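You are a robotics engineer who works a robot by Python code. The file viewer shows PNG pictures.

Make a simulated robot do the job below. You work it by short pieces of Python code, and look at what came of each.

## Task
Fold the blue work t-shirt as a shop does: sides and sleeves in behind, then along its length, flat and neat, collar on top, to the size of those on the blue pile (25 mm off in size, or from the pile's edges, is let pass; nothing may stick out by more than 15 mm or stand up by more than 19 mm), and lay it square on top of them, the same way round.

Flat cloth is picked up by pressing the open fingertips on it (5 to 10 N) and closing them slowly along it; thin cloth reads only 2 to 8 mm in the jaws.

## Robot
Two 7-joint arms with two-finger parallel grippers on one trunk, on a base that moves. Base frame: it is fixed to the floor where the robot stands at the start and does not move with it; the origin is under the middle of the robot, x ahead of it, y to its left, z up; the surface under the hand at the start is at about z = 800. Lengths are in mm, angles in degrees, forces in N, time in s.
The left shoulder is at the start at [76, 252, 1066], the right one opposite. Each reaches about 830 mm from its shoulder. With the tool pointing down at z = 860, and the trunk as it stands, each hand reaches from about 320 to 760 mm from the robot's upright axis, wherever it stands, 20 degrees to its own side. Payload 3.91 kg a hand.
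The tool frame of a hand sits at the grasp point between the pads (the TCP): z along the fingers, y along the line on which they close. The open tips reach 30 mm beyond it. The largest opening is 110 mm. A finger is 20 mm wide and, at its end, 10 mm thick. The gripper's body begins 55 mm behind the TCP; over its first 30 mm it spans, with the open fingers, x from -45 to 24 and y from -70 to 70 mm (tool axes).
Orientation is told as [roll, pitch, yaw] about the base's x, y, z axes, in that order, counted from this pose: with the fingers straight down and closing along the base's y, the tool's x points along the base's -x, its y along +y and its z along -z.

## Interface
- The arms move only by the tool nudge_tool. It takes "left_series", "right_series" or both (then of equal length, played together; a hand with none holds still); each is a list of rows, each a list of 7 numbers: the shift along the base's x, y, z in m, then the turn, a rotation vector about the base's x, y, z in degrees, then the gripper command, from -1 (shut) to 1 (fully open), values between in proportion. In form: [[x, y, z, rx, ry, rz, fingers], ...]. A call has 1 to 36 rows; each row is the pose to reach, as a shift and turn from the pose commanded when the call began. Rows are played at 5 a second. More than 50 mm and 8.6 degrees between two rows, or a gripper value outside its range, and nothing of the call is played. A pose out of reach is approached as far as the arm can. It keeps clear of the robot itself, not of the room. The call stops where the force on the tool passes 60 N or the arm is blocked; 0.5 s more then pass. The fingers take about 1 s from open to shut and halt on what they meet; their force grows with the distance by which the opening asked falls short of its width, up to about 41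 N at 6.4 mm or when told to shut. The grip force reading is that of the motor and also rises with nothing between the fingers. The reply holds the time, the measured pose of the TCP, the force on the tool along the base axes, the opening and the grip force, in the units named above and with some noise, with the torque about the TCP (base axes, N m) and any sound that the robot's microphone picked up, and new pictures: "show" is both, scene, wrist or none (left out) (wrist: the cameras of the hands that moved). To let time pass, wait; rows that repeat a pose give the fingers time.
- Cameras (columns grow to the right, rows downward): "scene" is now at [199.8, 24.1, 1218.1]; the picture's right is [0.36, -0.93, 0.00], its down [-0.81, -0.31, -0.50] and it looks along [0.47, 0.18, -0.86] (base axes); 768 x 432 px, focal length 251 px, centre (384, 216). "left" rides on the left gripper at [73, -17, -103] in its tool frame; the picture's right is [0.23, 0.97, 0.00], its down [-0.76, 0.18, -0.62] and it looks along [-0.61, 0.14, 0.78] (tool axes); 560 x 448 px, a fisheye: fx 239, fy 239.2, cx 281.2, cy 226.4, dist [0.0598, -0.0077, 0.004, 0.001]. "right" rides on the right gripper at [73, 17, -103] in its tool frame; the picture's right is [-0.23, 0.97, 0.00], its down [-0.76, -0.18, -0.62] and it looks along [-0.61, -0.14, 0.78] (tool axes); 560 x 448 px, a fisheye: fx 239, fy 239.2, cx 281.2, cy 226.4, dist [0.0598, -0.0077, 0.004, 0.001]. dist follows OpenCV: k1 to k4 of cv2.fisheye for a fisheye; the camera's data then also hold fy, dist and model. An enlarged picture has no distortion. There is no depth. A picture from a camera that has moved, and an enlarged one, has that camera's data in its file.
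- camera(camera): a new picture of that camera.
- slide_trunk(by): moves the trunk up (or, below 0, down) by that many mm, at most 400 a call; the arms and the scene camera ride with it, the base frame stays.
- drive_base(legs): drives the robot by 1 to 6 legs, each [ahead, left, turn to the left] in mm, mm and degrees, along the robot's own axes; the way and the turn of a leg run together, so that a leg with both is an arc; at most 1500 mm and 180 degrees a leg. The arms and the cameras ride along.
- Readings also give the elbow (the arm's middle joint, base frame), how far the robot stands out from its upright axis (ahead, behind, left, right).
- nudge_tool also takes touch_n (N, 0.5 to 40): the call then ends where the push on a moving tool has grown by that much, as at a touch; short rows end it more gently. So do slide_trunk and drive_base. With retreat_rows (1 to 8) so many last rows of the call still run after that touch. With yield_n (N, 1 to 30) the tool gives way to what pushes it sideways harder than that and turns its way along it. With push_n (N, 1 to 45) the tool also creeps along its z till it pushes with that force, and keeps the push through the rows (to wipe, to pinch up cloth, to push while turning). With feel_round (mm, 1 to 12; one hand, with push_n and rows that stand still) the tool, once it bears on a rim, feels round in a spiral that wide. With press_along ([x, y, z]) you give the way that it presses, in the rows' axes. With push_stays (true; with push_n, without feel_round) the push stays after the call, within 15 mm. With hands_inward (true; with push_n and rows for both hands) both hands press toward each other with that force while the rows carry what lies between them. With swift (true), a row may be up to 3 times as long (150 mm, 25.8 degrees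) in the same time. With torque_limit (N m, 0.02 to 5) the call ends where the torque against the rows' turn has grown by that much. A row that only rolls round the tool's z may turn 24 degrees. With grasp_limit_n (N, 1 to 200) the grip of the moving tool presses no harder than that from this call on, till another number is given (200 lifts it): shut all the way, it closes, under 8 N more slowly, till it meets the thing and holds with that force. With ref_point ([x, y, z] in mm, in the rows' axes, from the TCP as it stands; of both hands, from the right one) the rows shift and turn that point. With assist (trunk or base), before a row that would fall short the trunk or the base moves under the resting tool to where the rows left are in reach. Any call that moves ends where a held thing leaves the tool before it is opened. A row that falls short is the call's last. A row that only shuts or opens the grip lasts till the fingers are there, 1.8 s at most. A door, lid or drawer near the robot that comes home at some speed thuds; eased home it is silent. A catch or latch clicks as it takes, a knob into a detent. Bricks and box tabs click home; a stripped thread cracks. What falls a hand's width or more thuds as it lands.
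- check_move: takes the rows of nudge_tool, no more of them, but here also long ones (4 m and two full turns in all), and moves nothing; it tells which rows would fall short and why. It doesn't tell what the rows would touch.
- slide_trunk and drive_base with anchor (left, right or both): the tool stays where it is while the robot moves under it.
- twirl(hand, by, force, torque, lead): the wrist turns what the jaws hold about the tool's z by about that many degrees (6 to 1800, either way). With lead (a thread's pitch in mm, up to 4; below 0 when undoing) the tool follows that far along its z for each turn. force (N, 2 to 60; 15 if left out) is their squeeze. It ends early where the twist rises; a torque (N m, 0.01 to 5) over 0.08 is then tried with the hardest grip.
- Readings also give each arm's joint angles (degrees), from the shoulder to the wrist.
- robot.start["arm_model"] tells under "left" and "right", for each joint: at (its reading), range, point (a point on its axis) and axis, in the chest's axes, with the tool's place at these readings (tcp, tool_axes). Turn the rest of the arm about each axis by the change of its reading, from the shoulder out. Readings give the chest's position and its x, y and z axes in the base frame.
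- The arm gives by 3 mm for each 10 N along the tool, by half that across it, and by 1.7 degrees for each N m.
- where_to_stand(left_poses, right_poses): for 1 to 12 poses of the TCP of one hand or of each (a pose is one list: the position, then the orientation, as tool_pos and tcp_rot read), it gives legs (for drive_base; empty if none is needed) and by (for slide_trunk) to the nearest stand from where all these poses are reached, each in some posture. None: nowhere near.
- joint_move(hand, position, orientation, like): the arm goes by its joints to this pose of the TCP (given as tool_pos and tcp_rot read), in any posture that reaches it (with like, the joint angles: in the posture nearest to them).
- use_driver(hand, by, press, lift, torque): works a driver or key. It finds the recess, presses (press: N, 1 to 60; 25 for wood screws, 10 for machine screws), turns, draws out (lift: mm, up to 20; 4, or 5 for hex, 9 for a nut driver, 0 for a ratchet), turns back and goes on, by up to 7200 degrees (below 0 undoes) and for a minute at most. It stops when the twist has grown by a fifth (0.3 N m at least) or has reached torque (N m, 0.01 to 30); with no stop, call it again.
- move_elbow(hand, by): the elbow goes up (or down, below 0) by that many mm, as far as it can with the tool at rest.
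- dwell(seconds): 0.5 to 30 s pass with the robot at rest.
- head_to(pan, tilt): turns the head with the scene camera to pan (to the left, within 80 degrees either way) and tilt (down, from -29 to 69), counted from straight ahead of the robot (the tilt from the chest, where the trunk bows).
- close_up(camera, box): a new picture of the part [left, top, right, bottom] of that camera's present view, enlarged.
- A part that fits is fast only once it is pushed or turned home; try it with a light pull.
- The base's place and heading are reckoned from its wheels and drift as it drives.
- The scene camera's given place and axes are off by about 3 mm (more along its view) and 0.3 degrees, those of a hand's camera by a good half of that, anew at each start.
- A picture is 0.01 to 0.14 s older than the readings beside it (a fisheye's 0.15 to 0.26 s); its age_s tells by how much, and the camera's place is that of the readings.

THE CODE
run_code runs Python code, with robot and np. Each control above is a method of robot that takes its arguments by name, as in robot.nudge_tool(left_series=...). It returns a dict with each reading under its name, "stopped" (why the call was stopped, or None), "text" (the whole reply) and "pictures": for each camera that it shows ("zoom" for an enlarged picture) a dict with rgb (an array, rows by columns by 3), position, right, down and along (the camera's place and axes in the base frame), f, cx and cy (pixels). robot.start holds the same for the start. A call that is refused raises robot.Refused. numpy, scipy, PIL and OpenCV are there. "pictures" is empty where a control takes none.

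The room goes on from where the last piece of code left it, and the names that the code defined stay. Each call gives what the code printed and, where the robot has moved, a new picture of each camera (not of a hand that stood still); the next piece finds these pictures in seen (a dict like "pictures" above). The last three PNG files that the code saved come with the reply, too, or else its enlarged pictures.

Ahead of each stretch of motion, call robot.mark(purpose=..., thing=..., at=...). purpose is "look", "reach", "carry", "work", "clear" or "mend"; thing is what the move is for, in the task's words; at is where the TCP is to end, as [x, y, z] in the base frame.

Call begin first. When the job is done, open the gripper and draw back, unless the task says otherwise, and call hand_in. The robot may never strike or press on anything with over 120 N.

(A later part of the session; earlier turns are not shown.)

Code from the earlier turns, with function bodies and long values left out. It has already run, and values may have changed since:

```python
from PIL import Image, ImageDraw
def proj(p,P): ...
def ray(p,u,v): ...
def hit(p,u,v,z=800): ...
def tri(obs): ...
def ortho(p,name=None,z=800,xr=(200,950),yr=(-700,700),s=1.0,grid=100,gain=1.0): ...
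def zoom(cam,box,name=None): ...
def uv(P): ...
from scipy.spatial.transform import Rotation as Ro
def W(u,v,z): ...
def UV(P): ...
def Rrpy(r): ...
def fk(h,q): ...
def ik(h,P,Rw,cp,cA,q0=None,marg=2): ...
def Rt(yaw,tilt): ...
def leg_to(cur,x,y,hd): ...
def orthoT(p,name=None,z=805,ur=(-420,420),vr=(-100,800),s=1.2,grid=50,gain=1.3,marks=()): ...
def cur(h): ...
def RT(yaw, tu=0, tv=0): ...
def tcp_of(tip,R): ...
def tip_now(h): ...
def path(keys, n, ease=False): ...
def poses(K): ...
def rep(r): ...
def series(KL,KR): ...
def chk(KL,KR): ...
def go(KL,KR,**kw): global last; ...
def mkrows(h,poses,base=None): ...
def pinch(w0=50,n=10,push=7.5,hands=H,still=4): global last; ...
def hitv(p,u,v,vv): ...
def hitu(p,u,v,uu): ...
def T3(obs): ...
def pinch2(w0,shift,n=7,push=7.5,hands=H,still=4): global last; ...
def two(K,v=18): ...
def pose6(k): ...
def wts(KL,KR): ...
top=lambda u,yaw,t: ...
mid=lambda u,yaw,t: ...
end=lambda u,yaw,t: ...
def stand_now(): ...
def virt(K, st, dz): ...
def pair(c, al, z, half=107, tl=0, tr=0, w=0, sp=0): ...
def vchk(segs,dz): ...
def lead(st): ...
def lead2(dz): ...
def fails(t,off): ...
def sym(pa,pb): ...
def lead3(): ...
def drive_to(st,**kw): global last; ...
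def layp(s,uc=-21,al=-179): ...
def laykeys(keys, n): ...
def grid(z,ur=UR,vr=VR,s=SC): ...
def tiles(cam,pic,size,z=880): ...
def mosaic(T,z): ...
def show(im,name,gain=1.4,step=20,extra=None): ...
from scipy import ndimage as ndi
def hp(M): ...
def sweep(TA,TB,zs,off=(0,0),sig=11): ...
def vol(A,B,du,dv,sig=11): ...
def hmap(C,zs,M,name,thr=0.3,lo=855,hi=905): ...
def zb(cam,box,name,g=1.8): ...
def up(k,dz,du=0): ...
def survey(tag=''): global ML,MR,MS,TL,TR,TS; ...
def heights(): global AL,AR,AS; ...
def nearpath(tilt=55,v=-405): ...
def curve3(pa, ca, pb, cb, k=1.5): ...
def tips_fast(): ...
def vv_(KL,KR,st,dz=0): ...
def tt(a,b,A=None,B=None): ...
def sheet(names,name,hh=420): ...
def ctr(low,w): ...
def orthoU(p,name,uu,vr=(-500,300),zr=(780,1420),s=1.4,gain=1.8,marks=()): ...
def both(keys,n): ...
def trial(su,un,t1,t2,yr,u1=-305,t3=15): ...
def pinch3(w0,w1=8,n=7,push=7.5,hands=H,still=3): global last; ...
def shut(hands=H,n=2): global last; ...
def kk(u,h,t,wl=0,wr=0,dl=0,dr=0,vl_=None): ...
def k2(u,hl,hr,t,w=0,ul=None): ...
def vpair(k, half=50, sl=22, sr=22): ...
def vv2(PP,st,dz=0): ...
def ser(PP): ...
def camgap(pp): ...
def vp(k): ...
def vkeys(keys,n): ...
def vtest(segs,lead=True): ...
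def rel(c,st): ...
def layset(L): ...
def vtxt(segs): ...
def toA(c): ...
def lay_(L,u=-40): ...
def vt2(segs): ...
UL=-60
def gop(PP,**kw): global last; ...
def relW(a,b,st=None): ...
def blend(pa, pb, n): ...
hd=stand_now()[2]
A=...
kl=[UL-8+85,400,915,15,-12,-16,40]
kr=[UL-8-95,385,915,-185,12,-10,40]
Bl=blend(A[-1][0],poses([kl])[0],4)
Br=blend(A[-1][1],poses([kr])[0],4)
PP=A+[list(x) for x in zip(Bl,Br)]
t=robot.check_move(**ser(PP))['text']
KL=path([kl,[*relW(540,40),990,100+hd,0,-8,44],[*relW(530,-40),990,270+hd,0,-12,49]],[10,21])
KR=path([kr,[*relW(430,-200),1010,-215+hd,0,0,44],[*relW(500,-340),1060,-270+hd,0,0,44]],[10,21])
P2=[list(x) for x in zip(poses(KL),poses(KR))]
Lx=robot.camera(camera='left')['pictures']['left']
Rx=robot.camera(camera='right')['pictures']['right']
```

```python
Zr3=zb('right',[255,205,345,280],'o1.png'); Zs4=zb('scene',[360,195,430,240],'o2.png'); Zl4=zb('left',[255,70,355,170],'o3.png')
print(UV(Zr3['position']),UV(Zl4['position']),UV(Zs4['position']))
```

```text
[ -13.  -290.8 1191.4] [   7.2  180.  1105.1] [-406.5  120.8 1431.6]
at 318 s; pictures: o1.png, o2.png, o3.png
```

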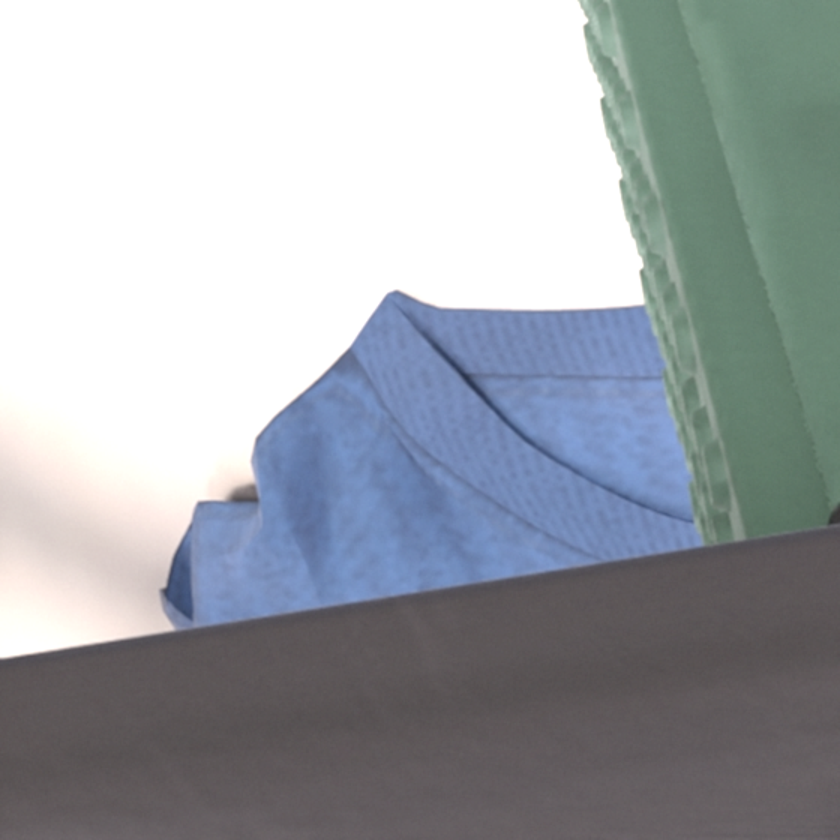

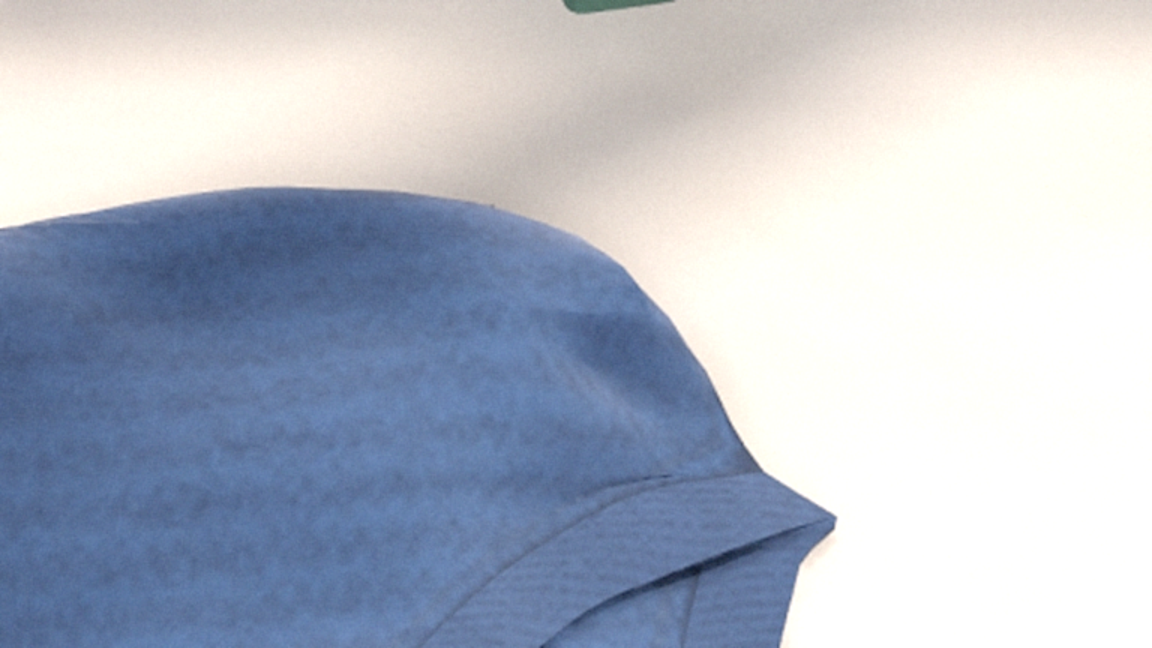

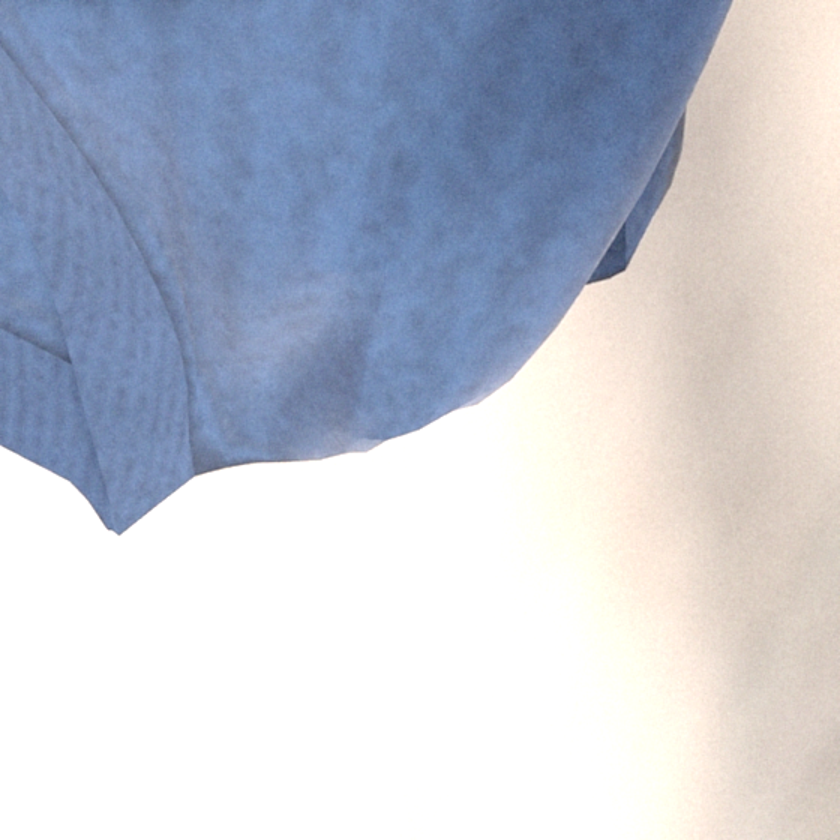

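```python
def t3(*o): print([x[1:] for x in o],T3([(p,a/1.5,b/1.5) for p,a,b in o]))
t3((Zr3,393,292),(Zl4,118,533),(Zs4,835,518)); t3((Zr3,352,348),(Zl4,193,473),(Zs4,765,472))
t3((Zr3,198,503),(Zl4,625,270)); t3((Zr3,162,592),(Zl4,683,130)); t3((Zr3,256,445),(Zl4,515,378),(Zs4,625,268)); t3((Zr3,256,445),(Zl4,375,445)); t3((Zr3,260,520),(Zl4,515,378))
# silhouette matching: for left-camera edge points find the height at which they fall on the scene / right silhouettes
def sil(p):
    a=p['rgb'].astype(float); m=(a[...,2]>a[...,0]*1.15); m=ndi.binary_opening(m,iterations=1); return ndi.distance_transform_edt(m)-ndi.distance_transform_edt(~m)
DS,DR=sil(Zs4),sil(Zr3)
for px in ((250,463),(310,458),(375,445),(450,412),(515,378),(555,325),(590,280),(640,195),(700,80)):
    row=[]
    for z in range(800,861,6):
        X=hit(Zl4,px[0]/1.5,px[1]/1.5,z); qs=proj(Zs4,X).astype(int); qr=proj(Zr3,X).astype(int)
        row.append('%d:(%d,%d) s%d r%d'%(z,*UV(X)[:2],DS[min(431,max(0,qs[1])),min(767,max(0,qs[0]))],DR[min(559,max(0,qr[1])),min(559,max(0,qr[0]))]))
    print(px,' | '.join(row[:8]))
```

```text
[(393, 292), (118, 533), (835, 518)] (array([ 25.6,  30.1, 803.6]), array([2.3, 3.3, 4.3]))
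[(352, 348), (193, 473), (765, 472)] (array([ 37.7,  44.5, 803.6]), array([1.8, 3.1, 4. ]))
[(198, 503), (625, 270)] (array([ 95. ,  91.2, 799.9]), array([9.5, 9.5]))
[(162, 592), (683, 130)] (array([102.5, 113.7, 804.4]), array([1.5, 1.5]))
[(256, 445), (515, 378), (625, 268)] (array([ 80.5,  73.4, 808.6]), array([16.4,  9.3,  7.8]))
[(256, 445), (375, 445)] (array([ 65.8,  58.5, 814.4]), array([2.2, 2.2]))
[(260, 520), (515, 378)] (array([ 76.3,  78.1, 822.3]), array([9.7, 9.7]))
(250, 463) 800:(48,43) s-23 r-21 | 806:(48,46) s-23 r-7 | 812:(47,49) s-22 r9 | 818:(46,51) s-20 r24 | 824:(45,54) s-17 r39 | 830:(44,57) s-15 r53 | 836:(43,59) s-13 r57 | 842:(43,62) s-13 r51
(310, 458) 800:(59,47) s-27 r-30 | 806:(58,49) s-24 r-15 | 812:(57,52) s-22 r-1 | 818:(56,55) s-20 r14 | 824:(55,57) s-19 r23 | 830:(54,60) s-20 r27 | 836:(53,62) s-19 r34 | 842:(52,65) s-18 r46
(375, 445) 800:(71,52) s-24 r-38 | 806:(69,54) s-22 r-25 | 812:(68,57) s-22 r-14 | 818:(67,59) s-21 r-7 | 824:(66,62) s-21 r-5 | 830:(64,64) s-21 r9 | 836:(63,67) s-21 r25 | 842:(62,69) s-23 r36
(450, 412) 800:(83,61) s-16 r-51 | 806:(81,63) s-15 r-36 | 812:(80,65) s-16 r-21 | 818:(78,68) s-17 r-5 | 824:(77,70) s-18 r11 | 830:(75,72) s-19 r23 | 836:(74,75) s-20 r35 | 842:(72,77) s-22 r21
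(515, 378) 800:(92,69) s-11 r-44 | 806:(90,71) s-11 r-31 | 812:(89,73) s-12 r-19 | 818:(87,76) s-13 r-9 | 824:(85,78) s-16 r3 | 830:(84,80) s-20 r14 | 836:(82,82) s-23 r23 | 842:(80,84) s-26 r7
(555, 325) 800:(96,79) s5 r-35 | 806:(94,81) s2 r-25 | 812:(92,83) s-1 r-13 | 818:(91,85) s-5 r-2 | 824:(89,87) s-8 r6 | 830:(87,89) s-13 r15 | 836:(85,91) s-18 r6 | 842:(84,93) s-23 r-10
(590, 280) 800:(99,88) s12 r-31 | 806:(97,89) s8 r-20 | 812:(95,91) s4 r-9 | 818:(94,93) s-2 r-2 | 824:(92,95) s-6 r8 | 830:(90,97) s-12 r7 | 836:(88,98) s-17 r-8 | 842:(86,100) s-23 r-23
(640, 195) 800:(102,102) s21 r-18 | 806:(100,103) s15 r-11 | 812:(98,105) s10 r-2 | 818:(96,106) s5 r2 | 824:(95,108) s-1 r-2 | 830:(93,109) s-7 r-16 | 836:(91,111) s-14 r-30 | 842:(89,112) s-20 r-46
(700, 80) 800:(105,119) s26 r-7 | 806:(103,120) s20 r-4 | 812:(101,122) s14 r-8 | 818:(99,123) s8 r-17 | 824:(97,124) s1 r-30 | 830:(95,125) s-7 r-44 | 836:(93,126) s-13 r-57 | 842:(91,127) s-21 r-72
at 318 s; pictures: none, as the robot has not moved
```

```python
L1=[*tip_now('left'),270,0,-12,49]
KL=path([L1,[76,76,860,270,0,-12,46],[79,76,815,270,0,-12,46],[79,76,804,270,0,-12,46],[78,76,804,270,0,-12,10]],[4,2,2,5])
t=chk(KL,None)
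if 'every row' in t:
    r=go(KL,None,show='none',grasp_limit_n=200)
    r=shut(['left'],1)
    Zq=zb('left',[200,110,380,250],'o1.png'); Zq2=zb('scene',[360,185,440,240],'o2.png'); Zr3=zb('right',[255,205,345,280],'o3.png')
```

```text
left hand would fall short: row 4, 5, 6, 7, 8, 9, 10, 11, 12, 13 (row 4: the arm is stretched; short by 7.0 mm and 0.0 degrees; the last pose is in reach with the trunk moved by -100.0 mm; with assist the robot looks for a place from which the rows are in reach)
at 318 s; pictures: scene
```

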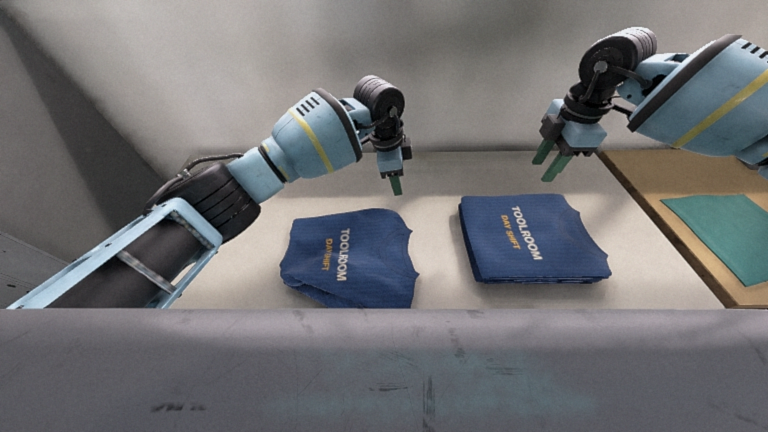

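```python
def gp(tu,tv): return path([L1,[76,76,860,270,tu,tv,46],[79,76,815,270,tu,tv,46],[79,76,804,270,tu,tv,46],[78,76,804,270,tu,tv,10]],[4,2,2,5])
for tu,tv in ((6,-20),(10,-20),(14,-16),(0,-25)):
    print(tu,tv,end=' '); chk(gp(tu,tv),None)
for st in ([-498,60,-8],[-498,30,-10],[-498,100,-14]):
    print(st,robot.check_move(left_series=mkrows('left',virt(gp(0,-10)[3:],st,0)))['text'])
```

```text
6 -20 every row is in reach
10 -20 every row is in reach
14 -16 every row is in reach
0 -25 left hand would fall short: row 6, 7, 8, 9, 10, 11, 12, 13 (row 6: the arm is stretched; short by 21.0 mm and 0.0 degrees; the last pose is in reach with the trunk moved by -100.0 mm; with assist the robot looks for a place from which the rows are in reach)
[-498, 60, -8] every row is in reach
[-498, 30, -10] every row is in reach
[-498, 100, -14] every row is in reach
at 318 s; pictures: scene
```

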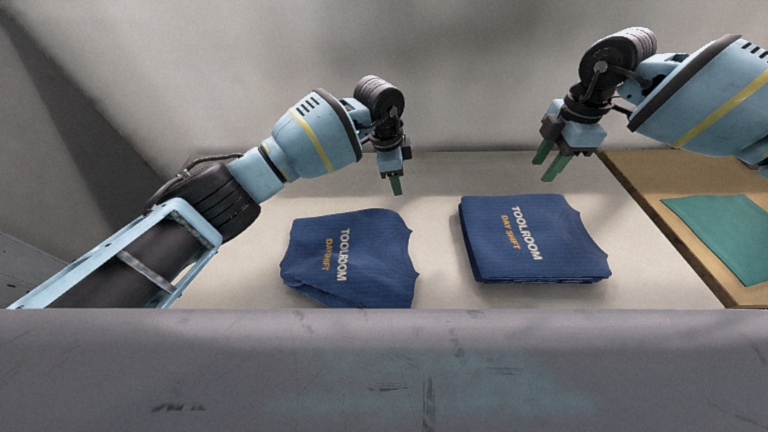

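```python
o=[270,6,-20]
KL=path([L1,[74,76,860,*o,46],[79,73,818,*o,46],[79,73,806.5,*o,46],[78,73,805.5,*o,10]],[4,2,2,5])
t=chk(KL,None)
if 'every row' in t:
    r=go(KL,None,show='none',grasp_limit_n=200)
    r=shut(['left'],1)
    Zq=zb('left',[200,110,380,250],'o1.png'); Zq2=zb('scene',[360,185,440,240],'o2.png'); Zr3=zb('right',[255,205,345,280],'o3.png')
```

```text
every row is in reach
stopped None t 322.2
left tip [ 78.5  73.3 807.9] rot [6.2, -20.1, -100.4] F(uvz) [1.4 1.5 3.1] w 9.8 g 0.0 q [70.2, -12.5, -63.9, 19.2, -112.4, 59.3, 113.7]
right tip [   3.1 -216.7 1059.4] rot [-0.2, -0.2, 81.1] F(uvz) [-0.3  0.1  0.4] w 43.9 g 0.0 q [96.4, 52.1, -82.9, 88.2, -91.4, 95.2, 125.9]
stopped None t 323.5
left tip [ 78.   73.1 807.7] rot [6.3, -20.0, -100.3] F(uvz) [0.5 1.2 3.8] w 3.6 g 41.4 q [69.8, -11.7, -64.3, 21.1, -112.9, 59.4, 115.1]
right tip [   2.9 -216.7 1059.3] rot [-0.2, -0.2, 81.1] F(uvz) [-0.7  0.3  0.4] w 43.9 g 0.0 q [96.4, 52.1, -83.0, 88.2, -91.4, 95.2, 125.9]
at 323 s; pictures: scene, left, o1.png, o2.png, o3.png
```

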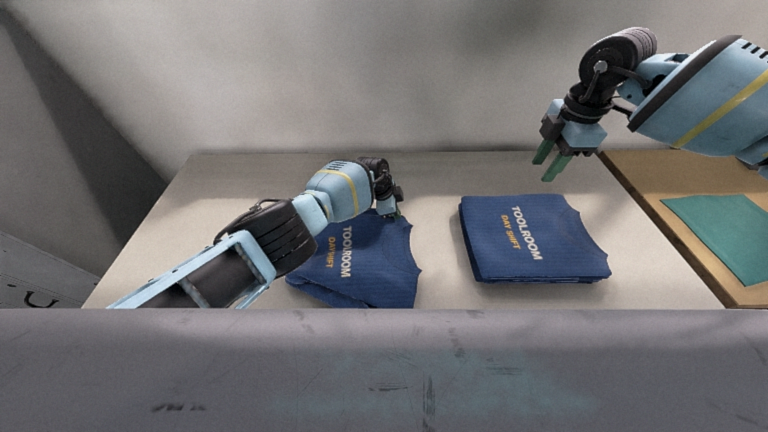

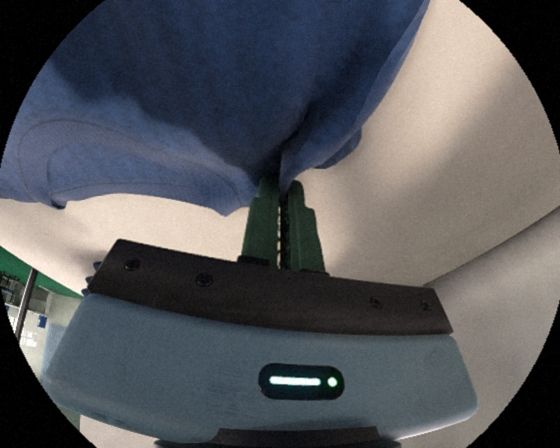

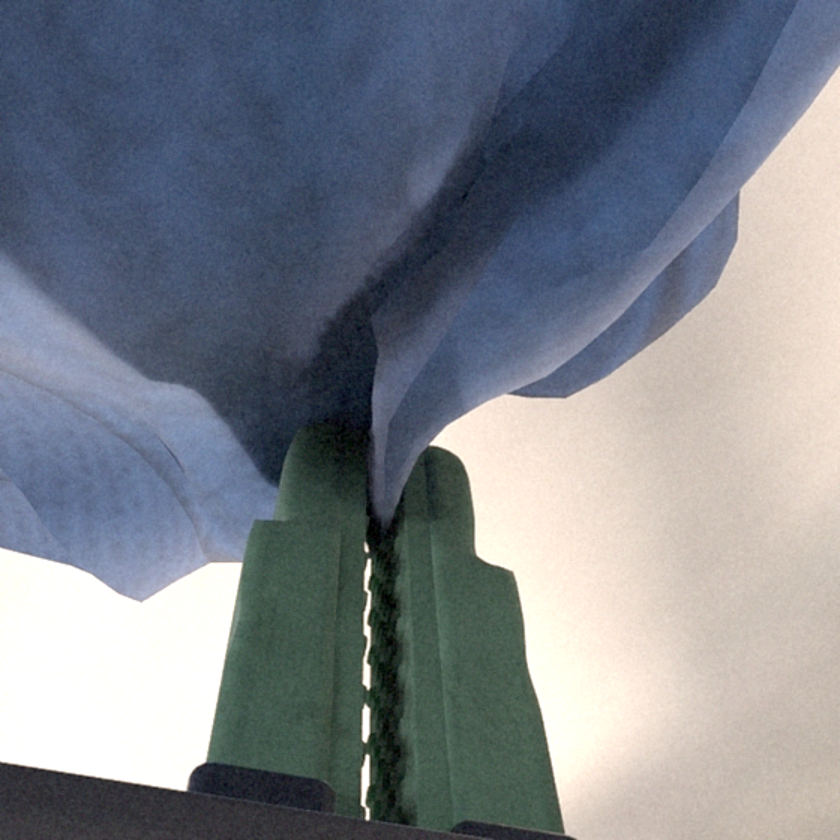

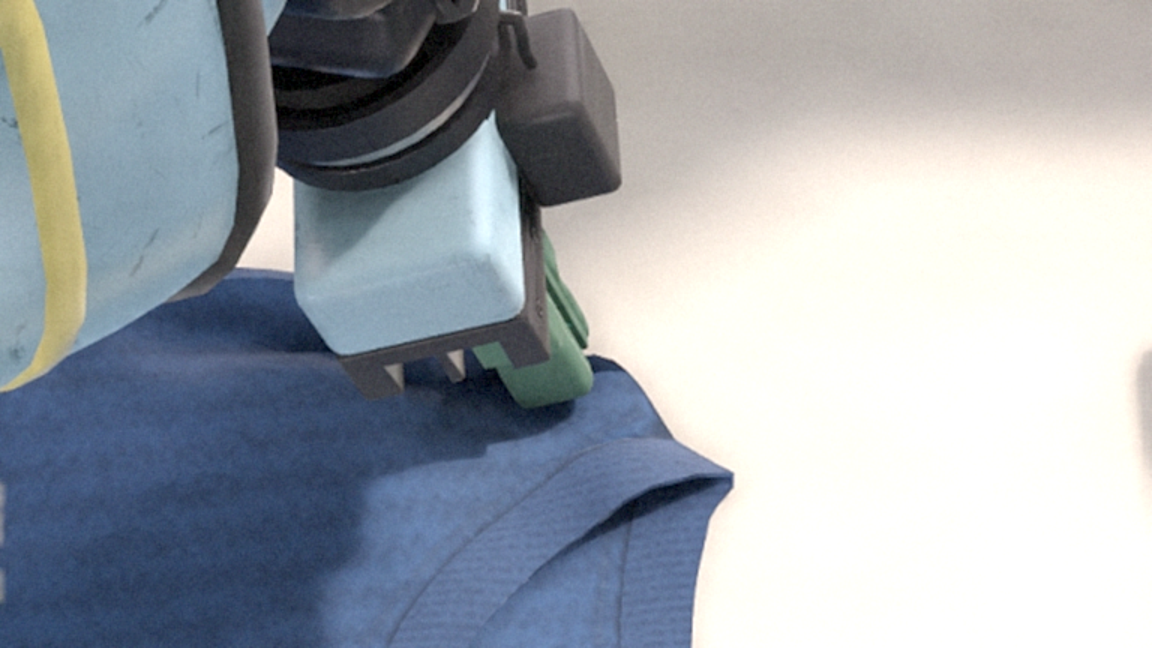

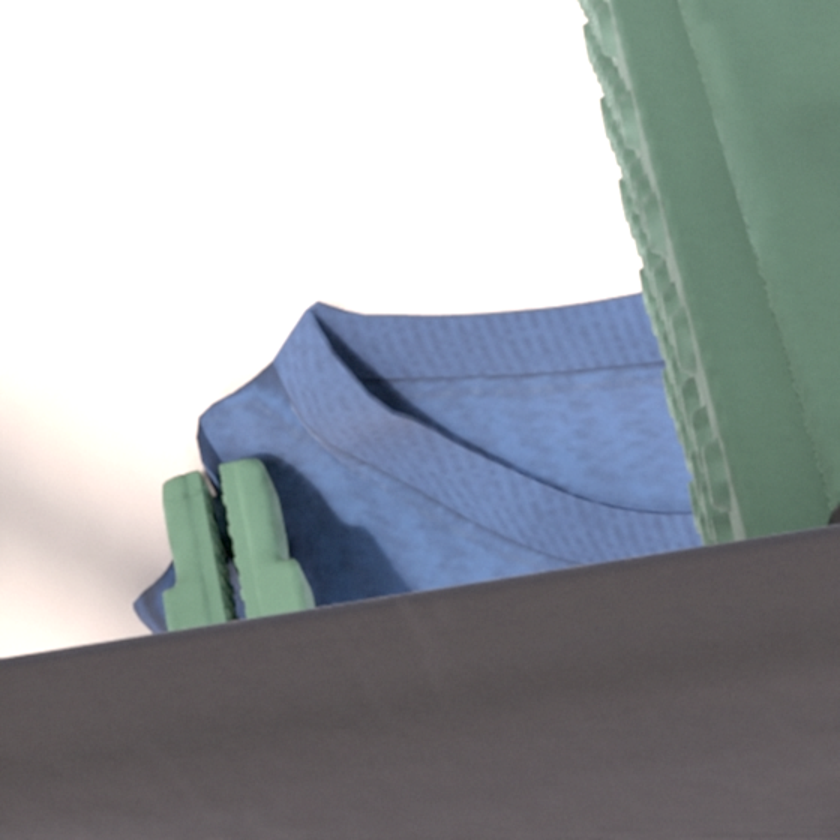

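```python
robot.mark(purpose='mend',thing='blue work t-shirt (open the top half)',at=[float(x) for x in W(60,525,1090)])
L1=[*tip_now('left'),*o,0]
KL=path([L1,[74,92,870,250,3,-17,0],[68,150,970,190,0,-10,0],[60,275,1060,90,0,0,0]],[3,8,13])
t=chk(KL,None)
if 'every row' in t:
    r=go(KL,None,show='wrist')
    Zq2=zb('scene',[230,110,450,310],'o2.png')
```

```text
every row is in reach
stopped None t 328.8
left tip [  59.7  275.6 1058.4] rot [0.2, -0.1, 80.8] F(uvz) [ 1.1  1.5 -1.2] w 3.6 g 41.3 q [93.3, 21.9, -76.4, 68.9, -98.6, 99.3, -44.5]
right tip [   3.2 -216.9 1059. ] rot [-0.1, -0.2, 81.1] F(uvz) [-0.5 -0.1  0.2] w 43.9 g 0.0 q [96.4, 52.1, -82.9, 88.2, -91.4, 95.2, 125.9]
at 329 s; pictures: scene, left, o2.png
```

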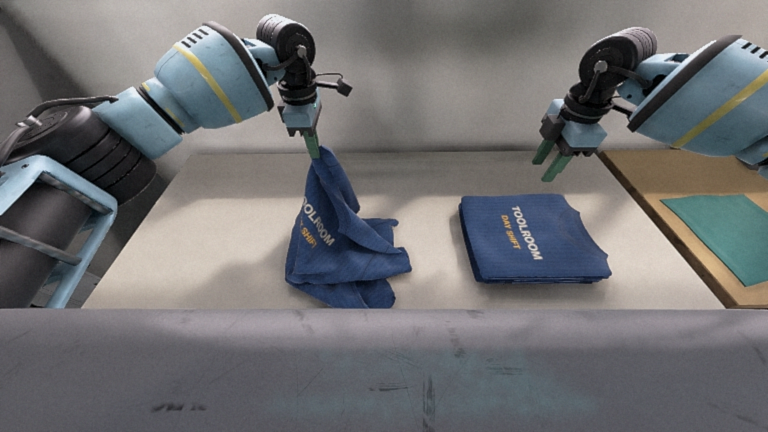

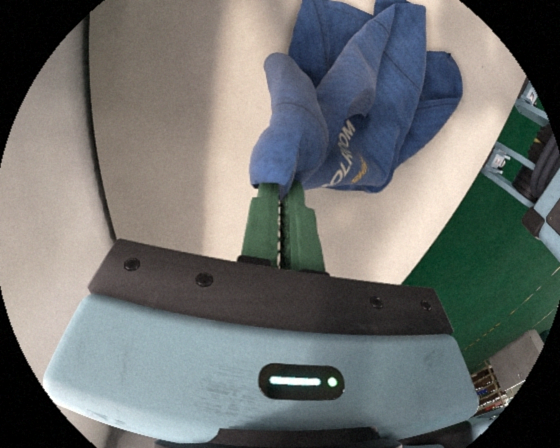

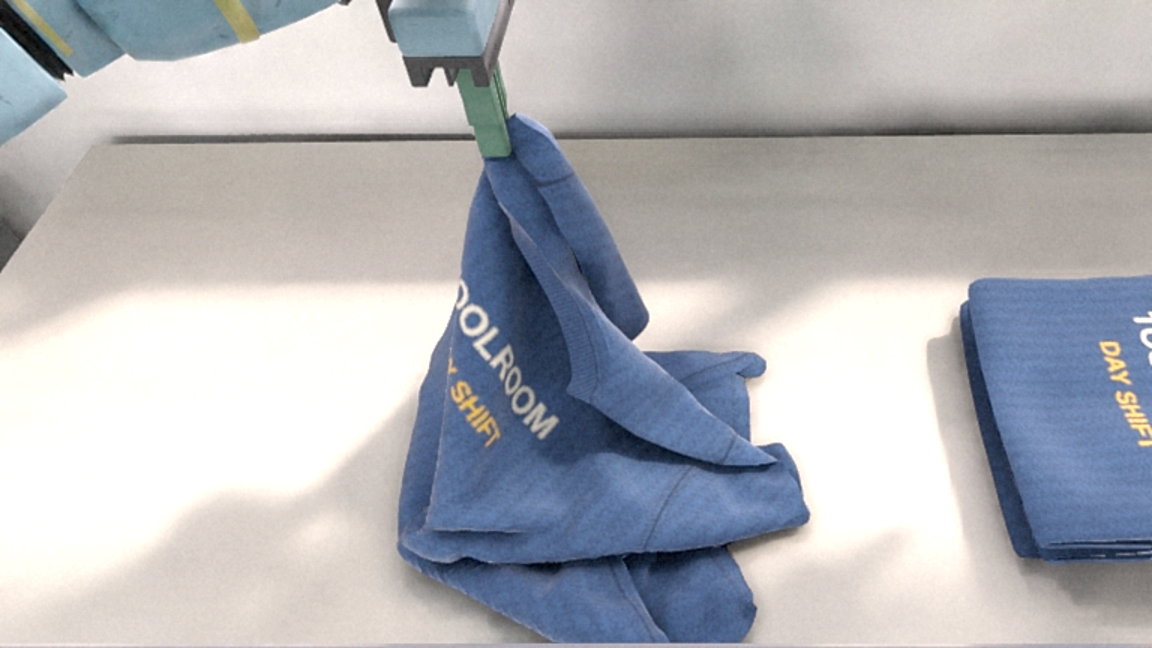

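```python
r=drive_to([-499,385,0])
Za=zb('right',[170,110,370,260],'o1.png'); Zb=zb('scene',[440,200,540,270],'o2.png'); Zc=zb('scene',[250,110,560,310],'o3.png')
```

```text
leg [  2.4 259.9  -0.2]
stopped None t 333.4
left tip [  62.3  533.9 1058.2] rot [0.2, -0.1, 80.7] F(uvz) [ 0.8  1.  -1.3] w 3.6 g 40.9 q [93.3, 21.9, -76.4, 68.9, -98.6, 99.3, -44.4]
right tip [   4.5   41.8 1059.1] rot [-0.2, -0.2, 80.9] F(uvz) [-0.2 -0.1  0.1] w 43.9 g 0.1 q [96.4, 52.1, -83.0, 88.2, -91.4, 95.2, 125.9]
stand [-496.1  380.3   -0.1]
at 334 s; pictures: scene, right, left, o1.png, o2.png, o3.png
```

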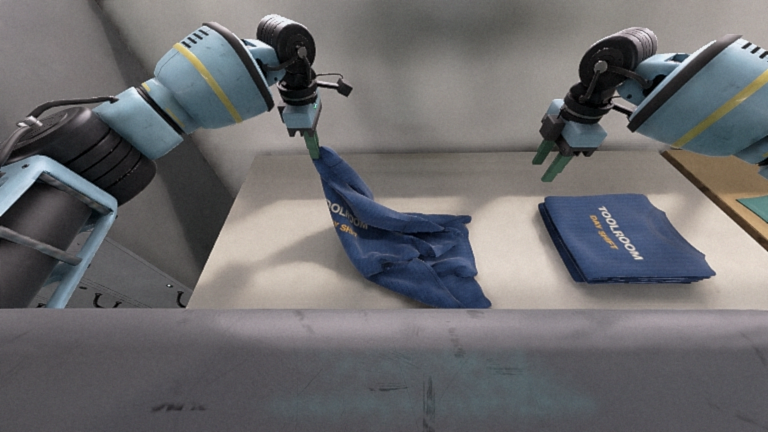

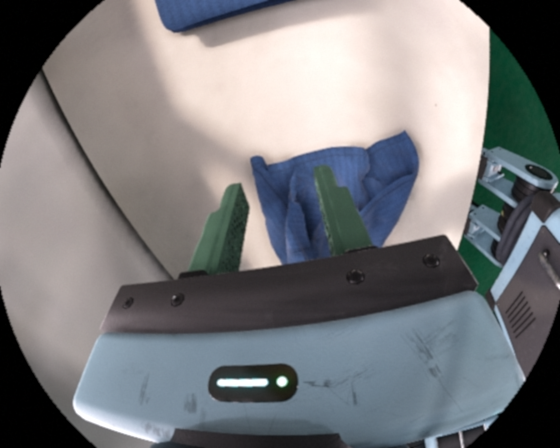

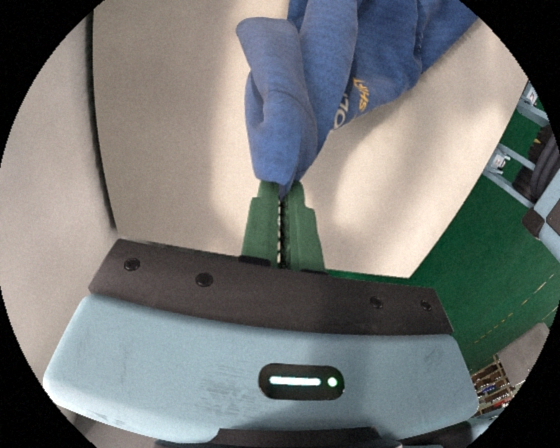

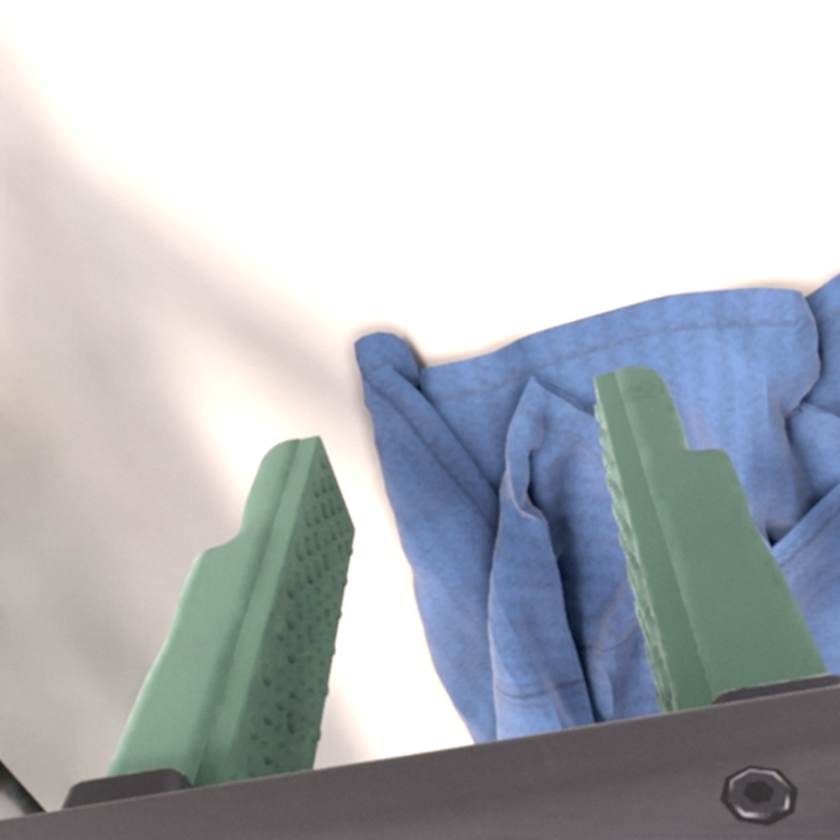

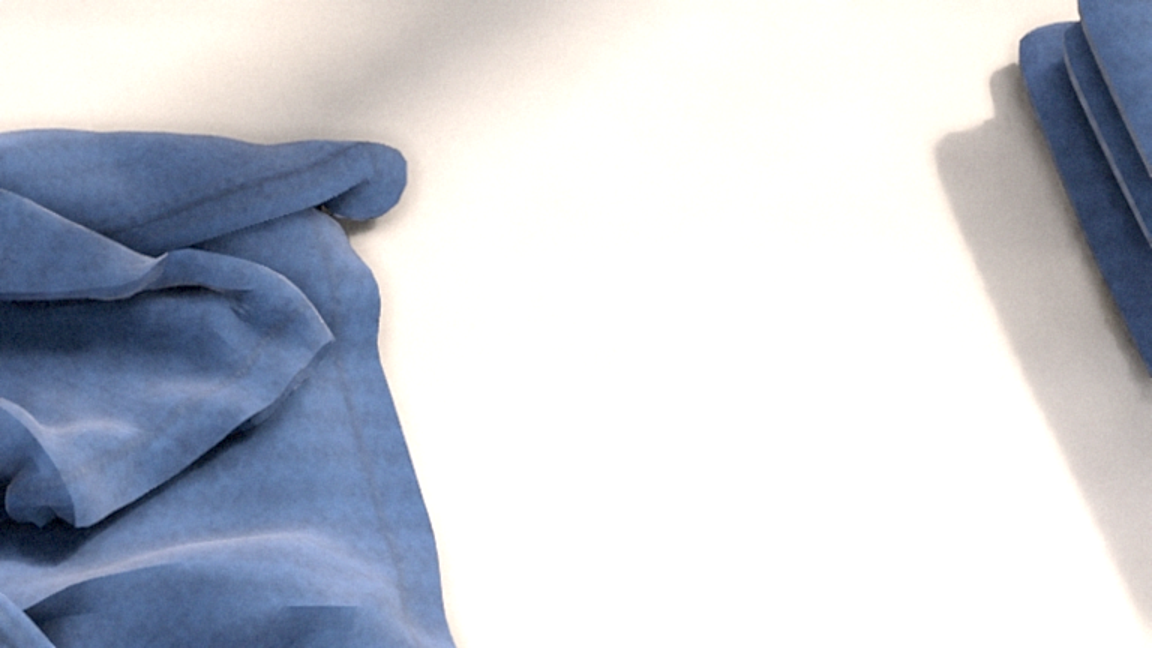

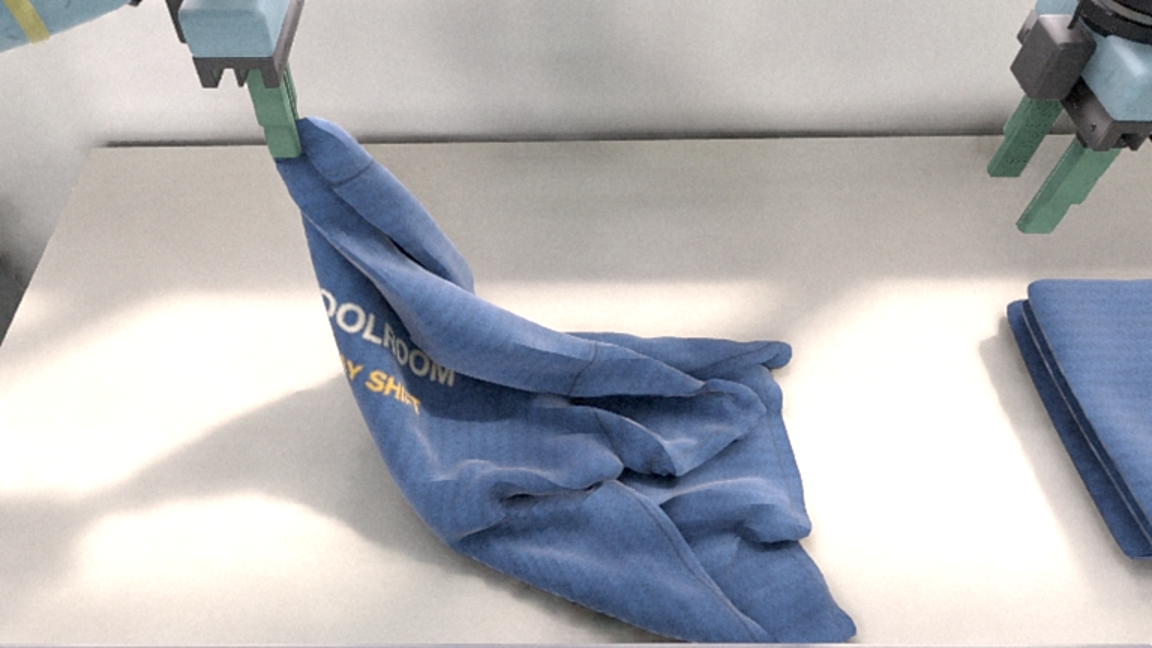

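```python
import time
print(tip_now('left'), tip_now('right'), stand_now())
```

```text
[  62.3  533.9 1058.2] [   4.5   41.8 1059.1] [-496.1  380.3   -0.1]
at 334 s; pictures: none, as the robot has not moved
```

```python
tt((385,355),(378,180))
pr=robot.camera(camera='right')['pictures']['right']; ps=robot.camera(camera='scene')['pictures']['scene']
def sv(p,name,s=1.5,g=1.8):
    Image.fromarray(np.clip((p['rgb']/255.)**0.75*255*g/1.4,0,255).astype(np.uint8)).resize((int(p['rgb'].shape[1]*s),int(p['rgb'].shape[0]*s)),Image.BICUBIC).save(name)
sv(ps,'s.png'); sv(Za,'za.png'); sv(Zb,'zb.png')
```

```text
(385, 355) (378, 180) (array([ 63.7, 120.2, 813.3]), array([0.9, 0.9]))
at 334 s; pictures: s.png, za.png, zb.png
```

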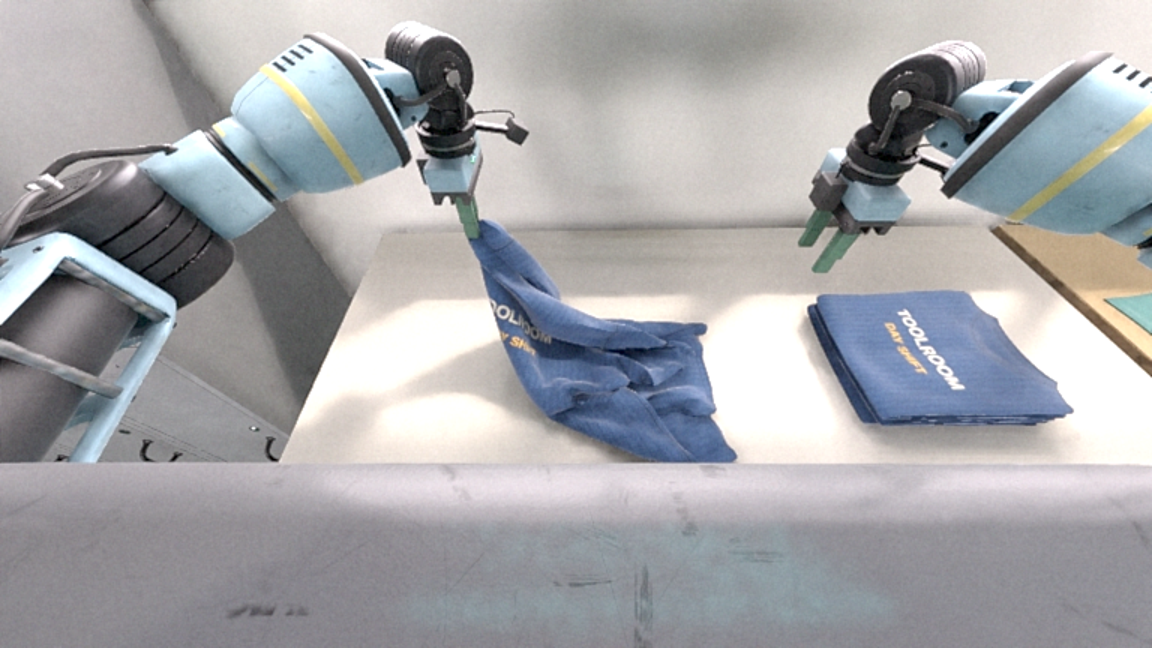

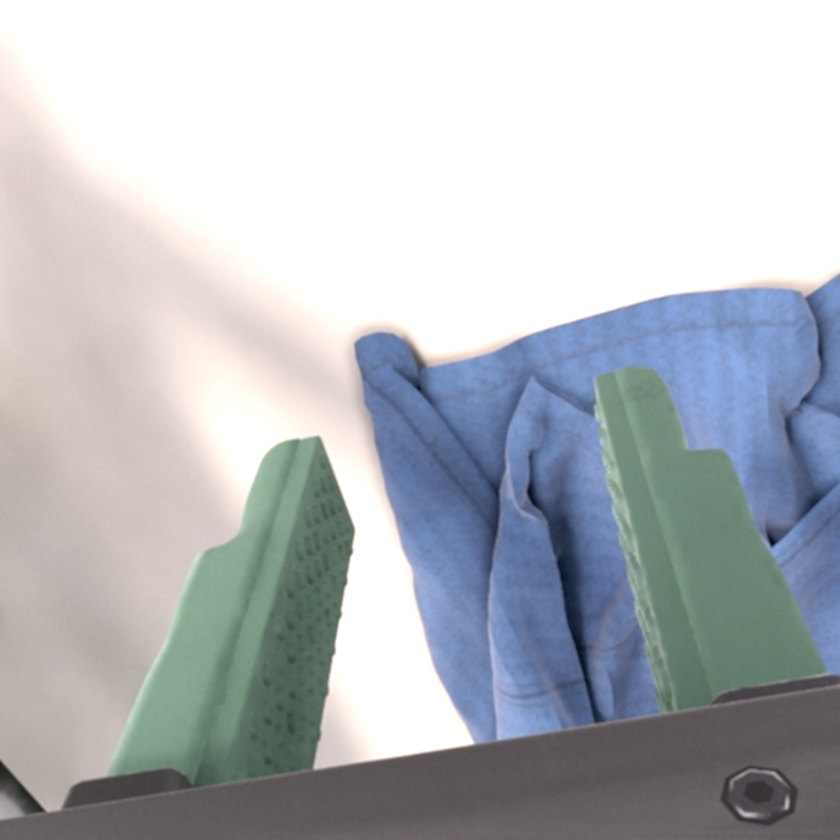

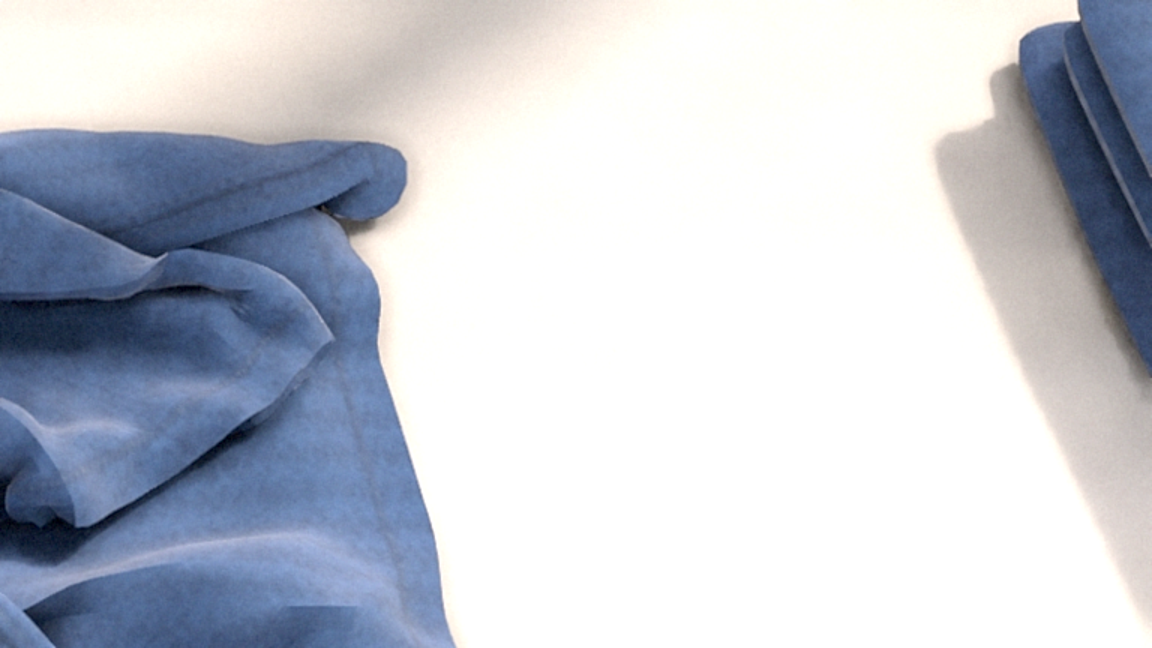

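```python
tt((532,378),(332,340))
tt((420,369),(335,218))
tt((362,372),(352,143))
tt((383,334),(406,178))
tt((510,500),(160,258))
for q in [(355,345),(383,333),(412,345),(420,368),(470,355),(550,328),(700,292),(800,290),(365,400),(380,460),(410,560),(475,740),(532,378),(510,420)]:
    print(q,UV(hit(Za,q[0]/1.5,q[1]/1.5,806)).round(0))
```

```text
(532, 378) (332, 340) (array([  1.6, 147.1, 810.8]), array([0.9, 0.9]))
(420, 369) (335, 218) (array([ 52.4, 134.2, 805.6]), array([2., 2.]))
(362, 372) (352, 143) (array([ 77. , 125.9, 814.7]), array([2.1, 2.1]))
(383, 334) (406, 178) (array([ 62.4, 110.9, 814.7]), array([1.9, 1.9]))
(510, 500) (160, 258) (array([ 23.5, 201.1, 824.4]), array([1.2, 1.2]))
(355, 345) [ 76. 115. 806.]
(383, 333) [ 62. 112. 806.]
(412, 345) [ 51. 121. 806.]
(420, 368) [ 51. 132. 806.]
(470, 355) [ 27. 131. 806.]
(550, 328) [-11. 127. 806.]
(700, 292) [-78. 126. 806.]
(800, 290) [-120.  135.  806.]
(365, 400) [ 80. 142. 806.]
(380, 460) [ 82. 174. 806.]
(410, 560) [ 84. 237. 806.]
(475, 740) [ 82. 384. 806.]
(532, 378) [  1. 149. 806.]
(510, 420) [ 15. 167. 806.]
at 334 s; pictures: none, as the robot has not moved
```

```python
t0=tip_now('right')
KR=path([[t0[0],t0[1],t0[2],-270,0,0,44],[52,110,900,-270,0,0,46],[66,129,830,-270,0,0,46],[66,129,809,-270,0,0,46],[66,129,802.5,-270,0,0,46]],[5,3,2,1])
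chk(None,KR)
robot.mark(purpose='mend',thing='blue work t-shirt',at=[float(x) for x in W(66,129,832)])
r=go(None,KR,show='wrist')
sv(r['pictures']['right'],'r.png')
```

```text
every row is in reach
stopped None t 337.4
left tip [  62.1  534.7 1057.8] rot [0.2, 0.0, 80.7] F(uvz) [ 1.2  1.  -1.4] w 3.6 g 41.1 q [93.2, 21.9, -76.4, 68.9, -98.6, 99.3, -44.4]
right tip [ 65.5 129.  802.3] rot [0.1, 0.2, 81.0] F(uvz) [-0.1 -0.   1.8] w 43.9 g 0.0 q [74.9, 24.8, -88.3, 51.5, -102.2, 70.7, 118.4]
at 337 s; pictures: scene, right, r.png
```

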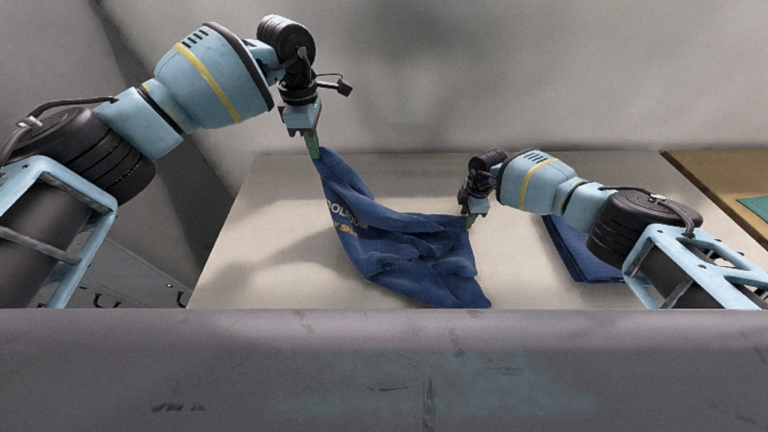

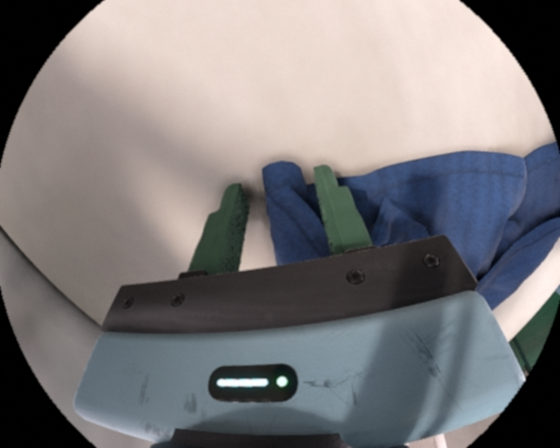

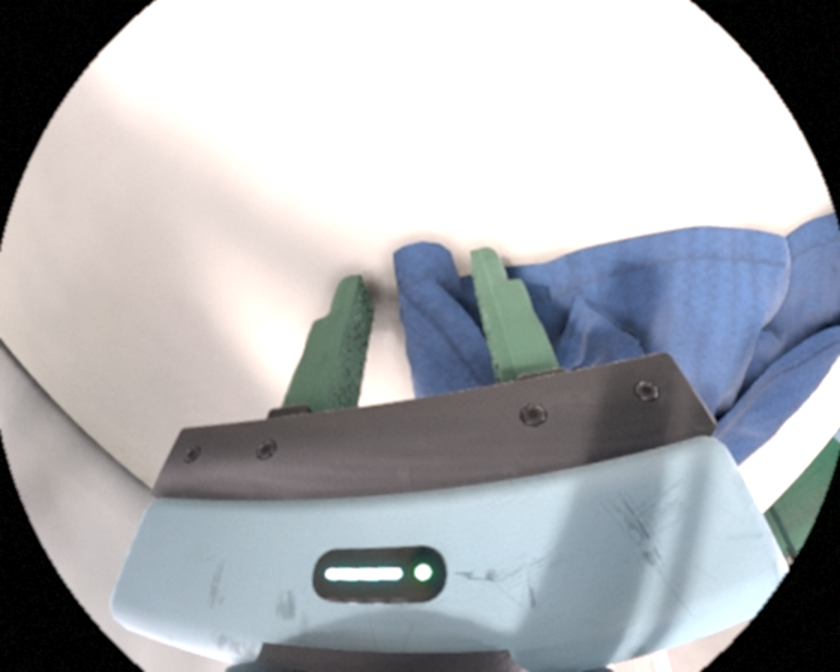

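```python
r=pinch3(46,w1=8,n=5,push=6,hands=['right'],still=1)
r=shut(['right'])
sv(r['pictures']['right'],'r.png')
```

```text
stopped None t 340.2
left tip [  61.8  534.9 1058. ] rot [0.2, 0.0, 80.7] F(uvz) [ 0.9  1.1 -1.4] w 3.6 g 40.6 q [93.2, 21.9, -76.4, 68.8, -98.6, 99.2, -44.4]
right tip [ 66.2 129.5 800.8] rot [0.2, 0.1, 80.9] F(uvz) [-1.2 -0.4  6.6] w 7.2 g 2.4 q [74.7, 24.4, -88.2, 50.7, -102.0, 70.5, 118.0]
stopped None t 341.1
left tip [  61.8  534.8 1058.1] rot [0.2, 0.0, 80.7] F(uvz) [ 1.   1.1 -1.3] w 3.6 g 41.0 q [93.3, 21.9, -76.4, 68.9, -98.6, 99.3, -44.4]
right tip [ 66.4 129.7 800.8] rot [0.2, 0.0, 81.0] F(uvz) [-1.  -0.3  4.9] w 3.9 g 38.6 q [74.8, 24.4, -88.1, 50.7, -101.9, 70.5, 117.9]
at 341 s; pictures: scene, right, r.png
```

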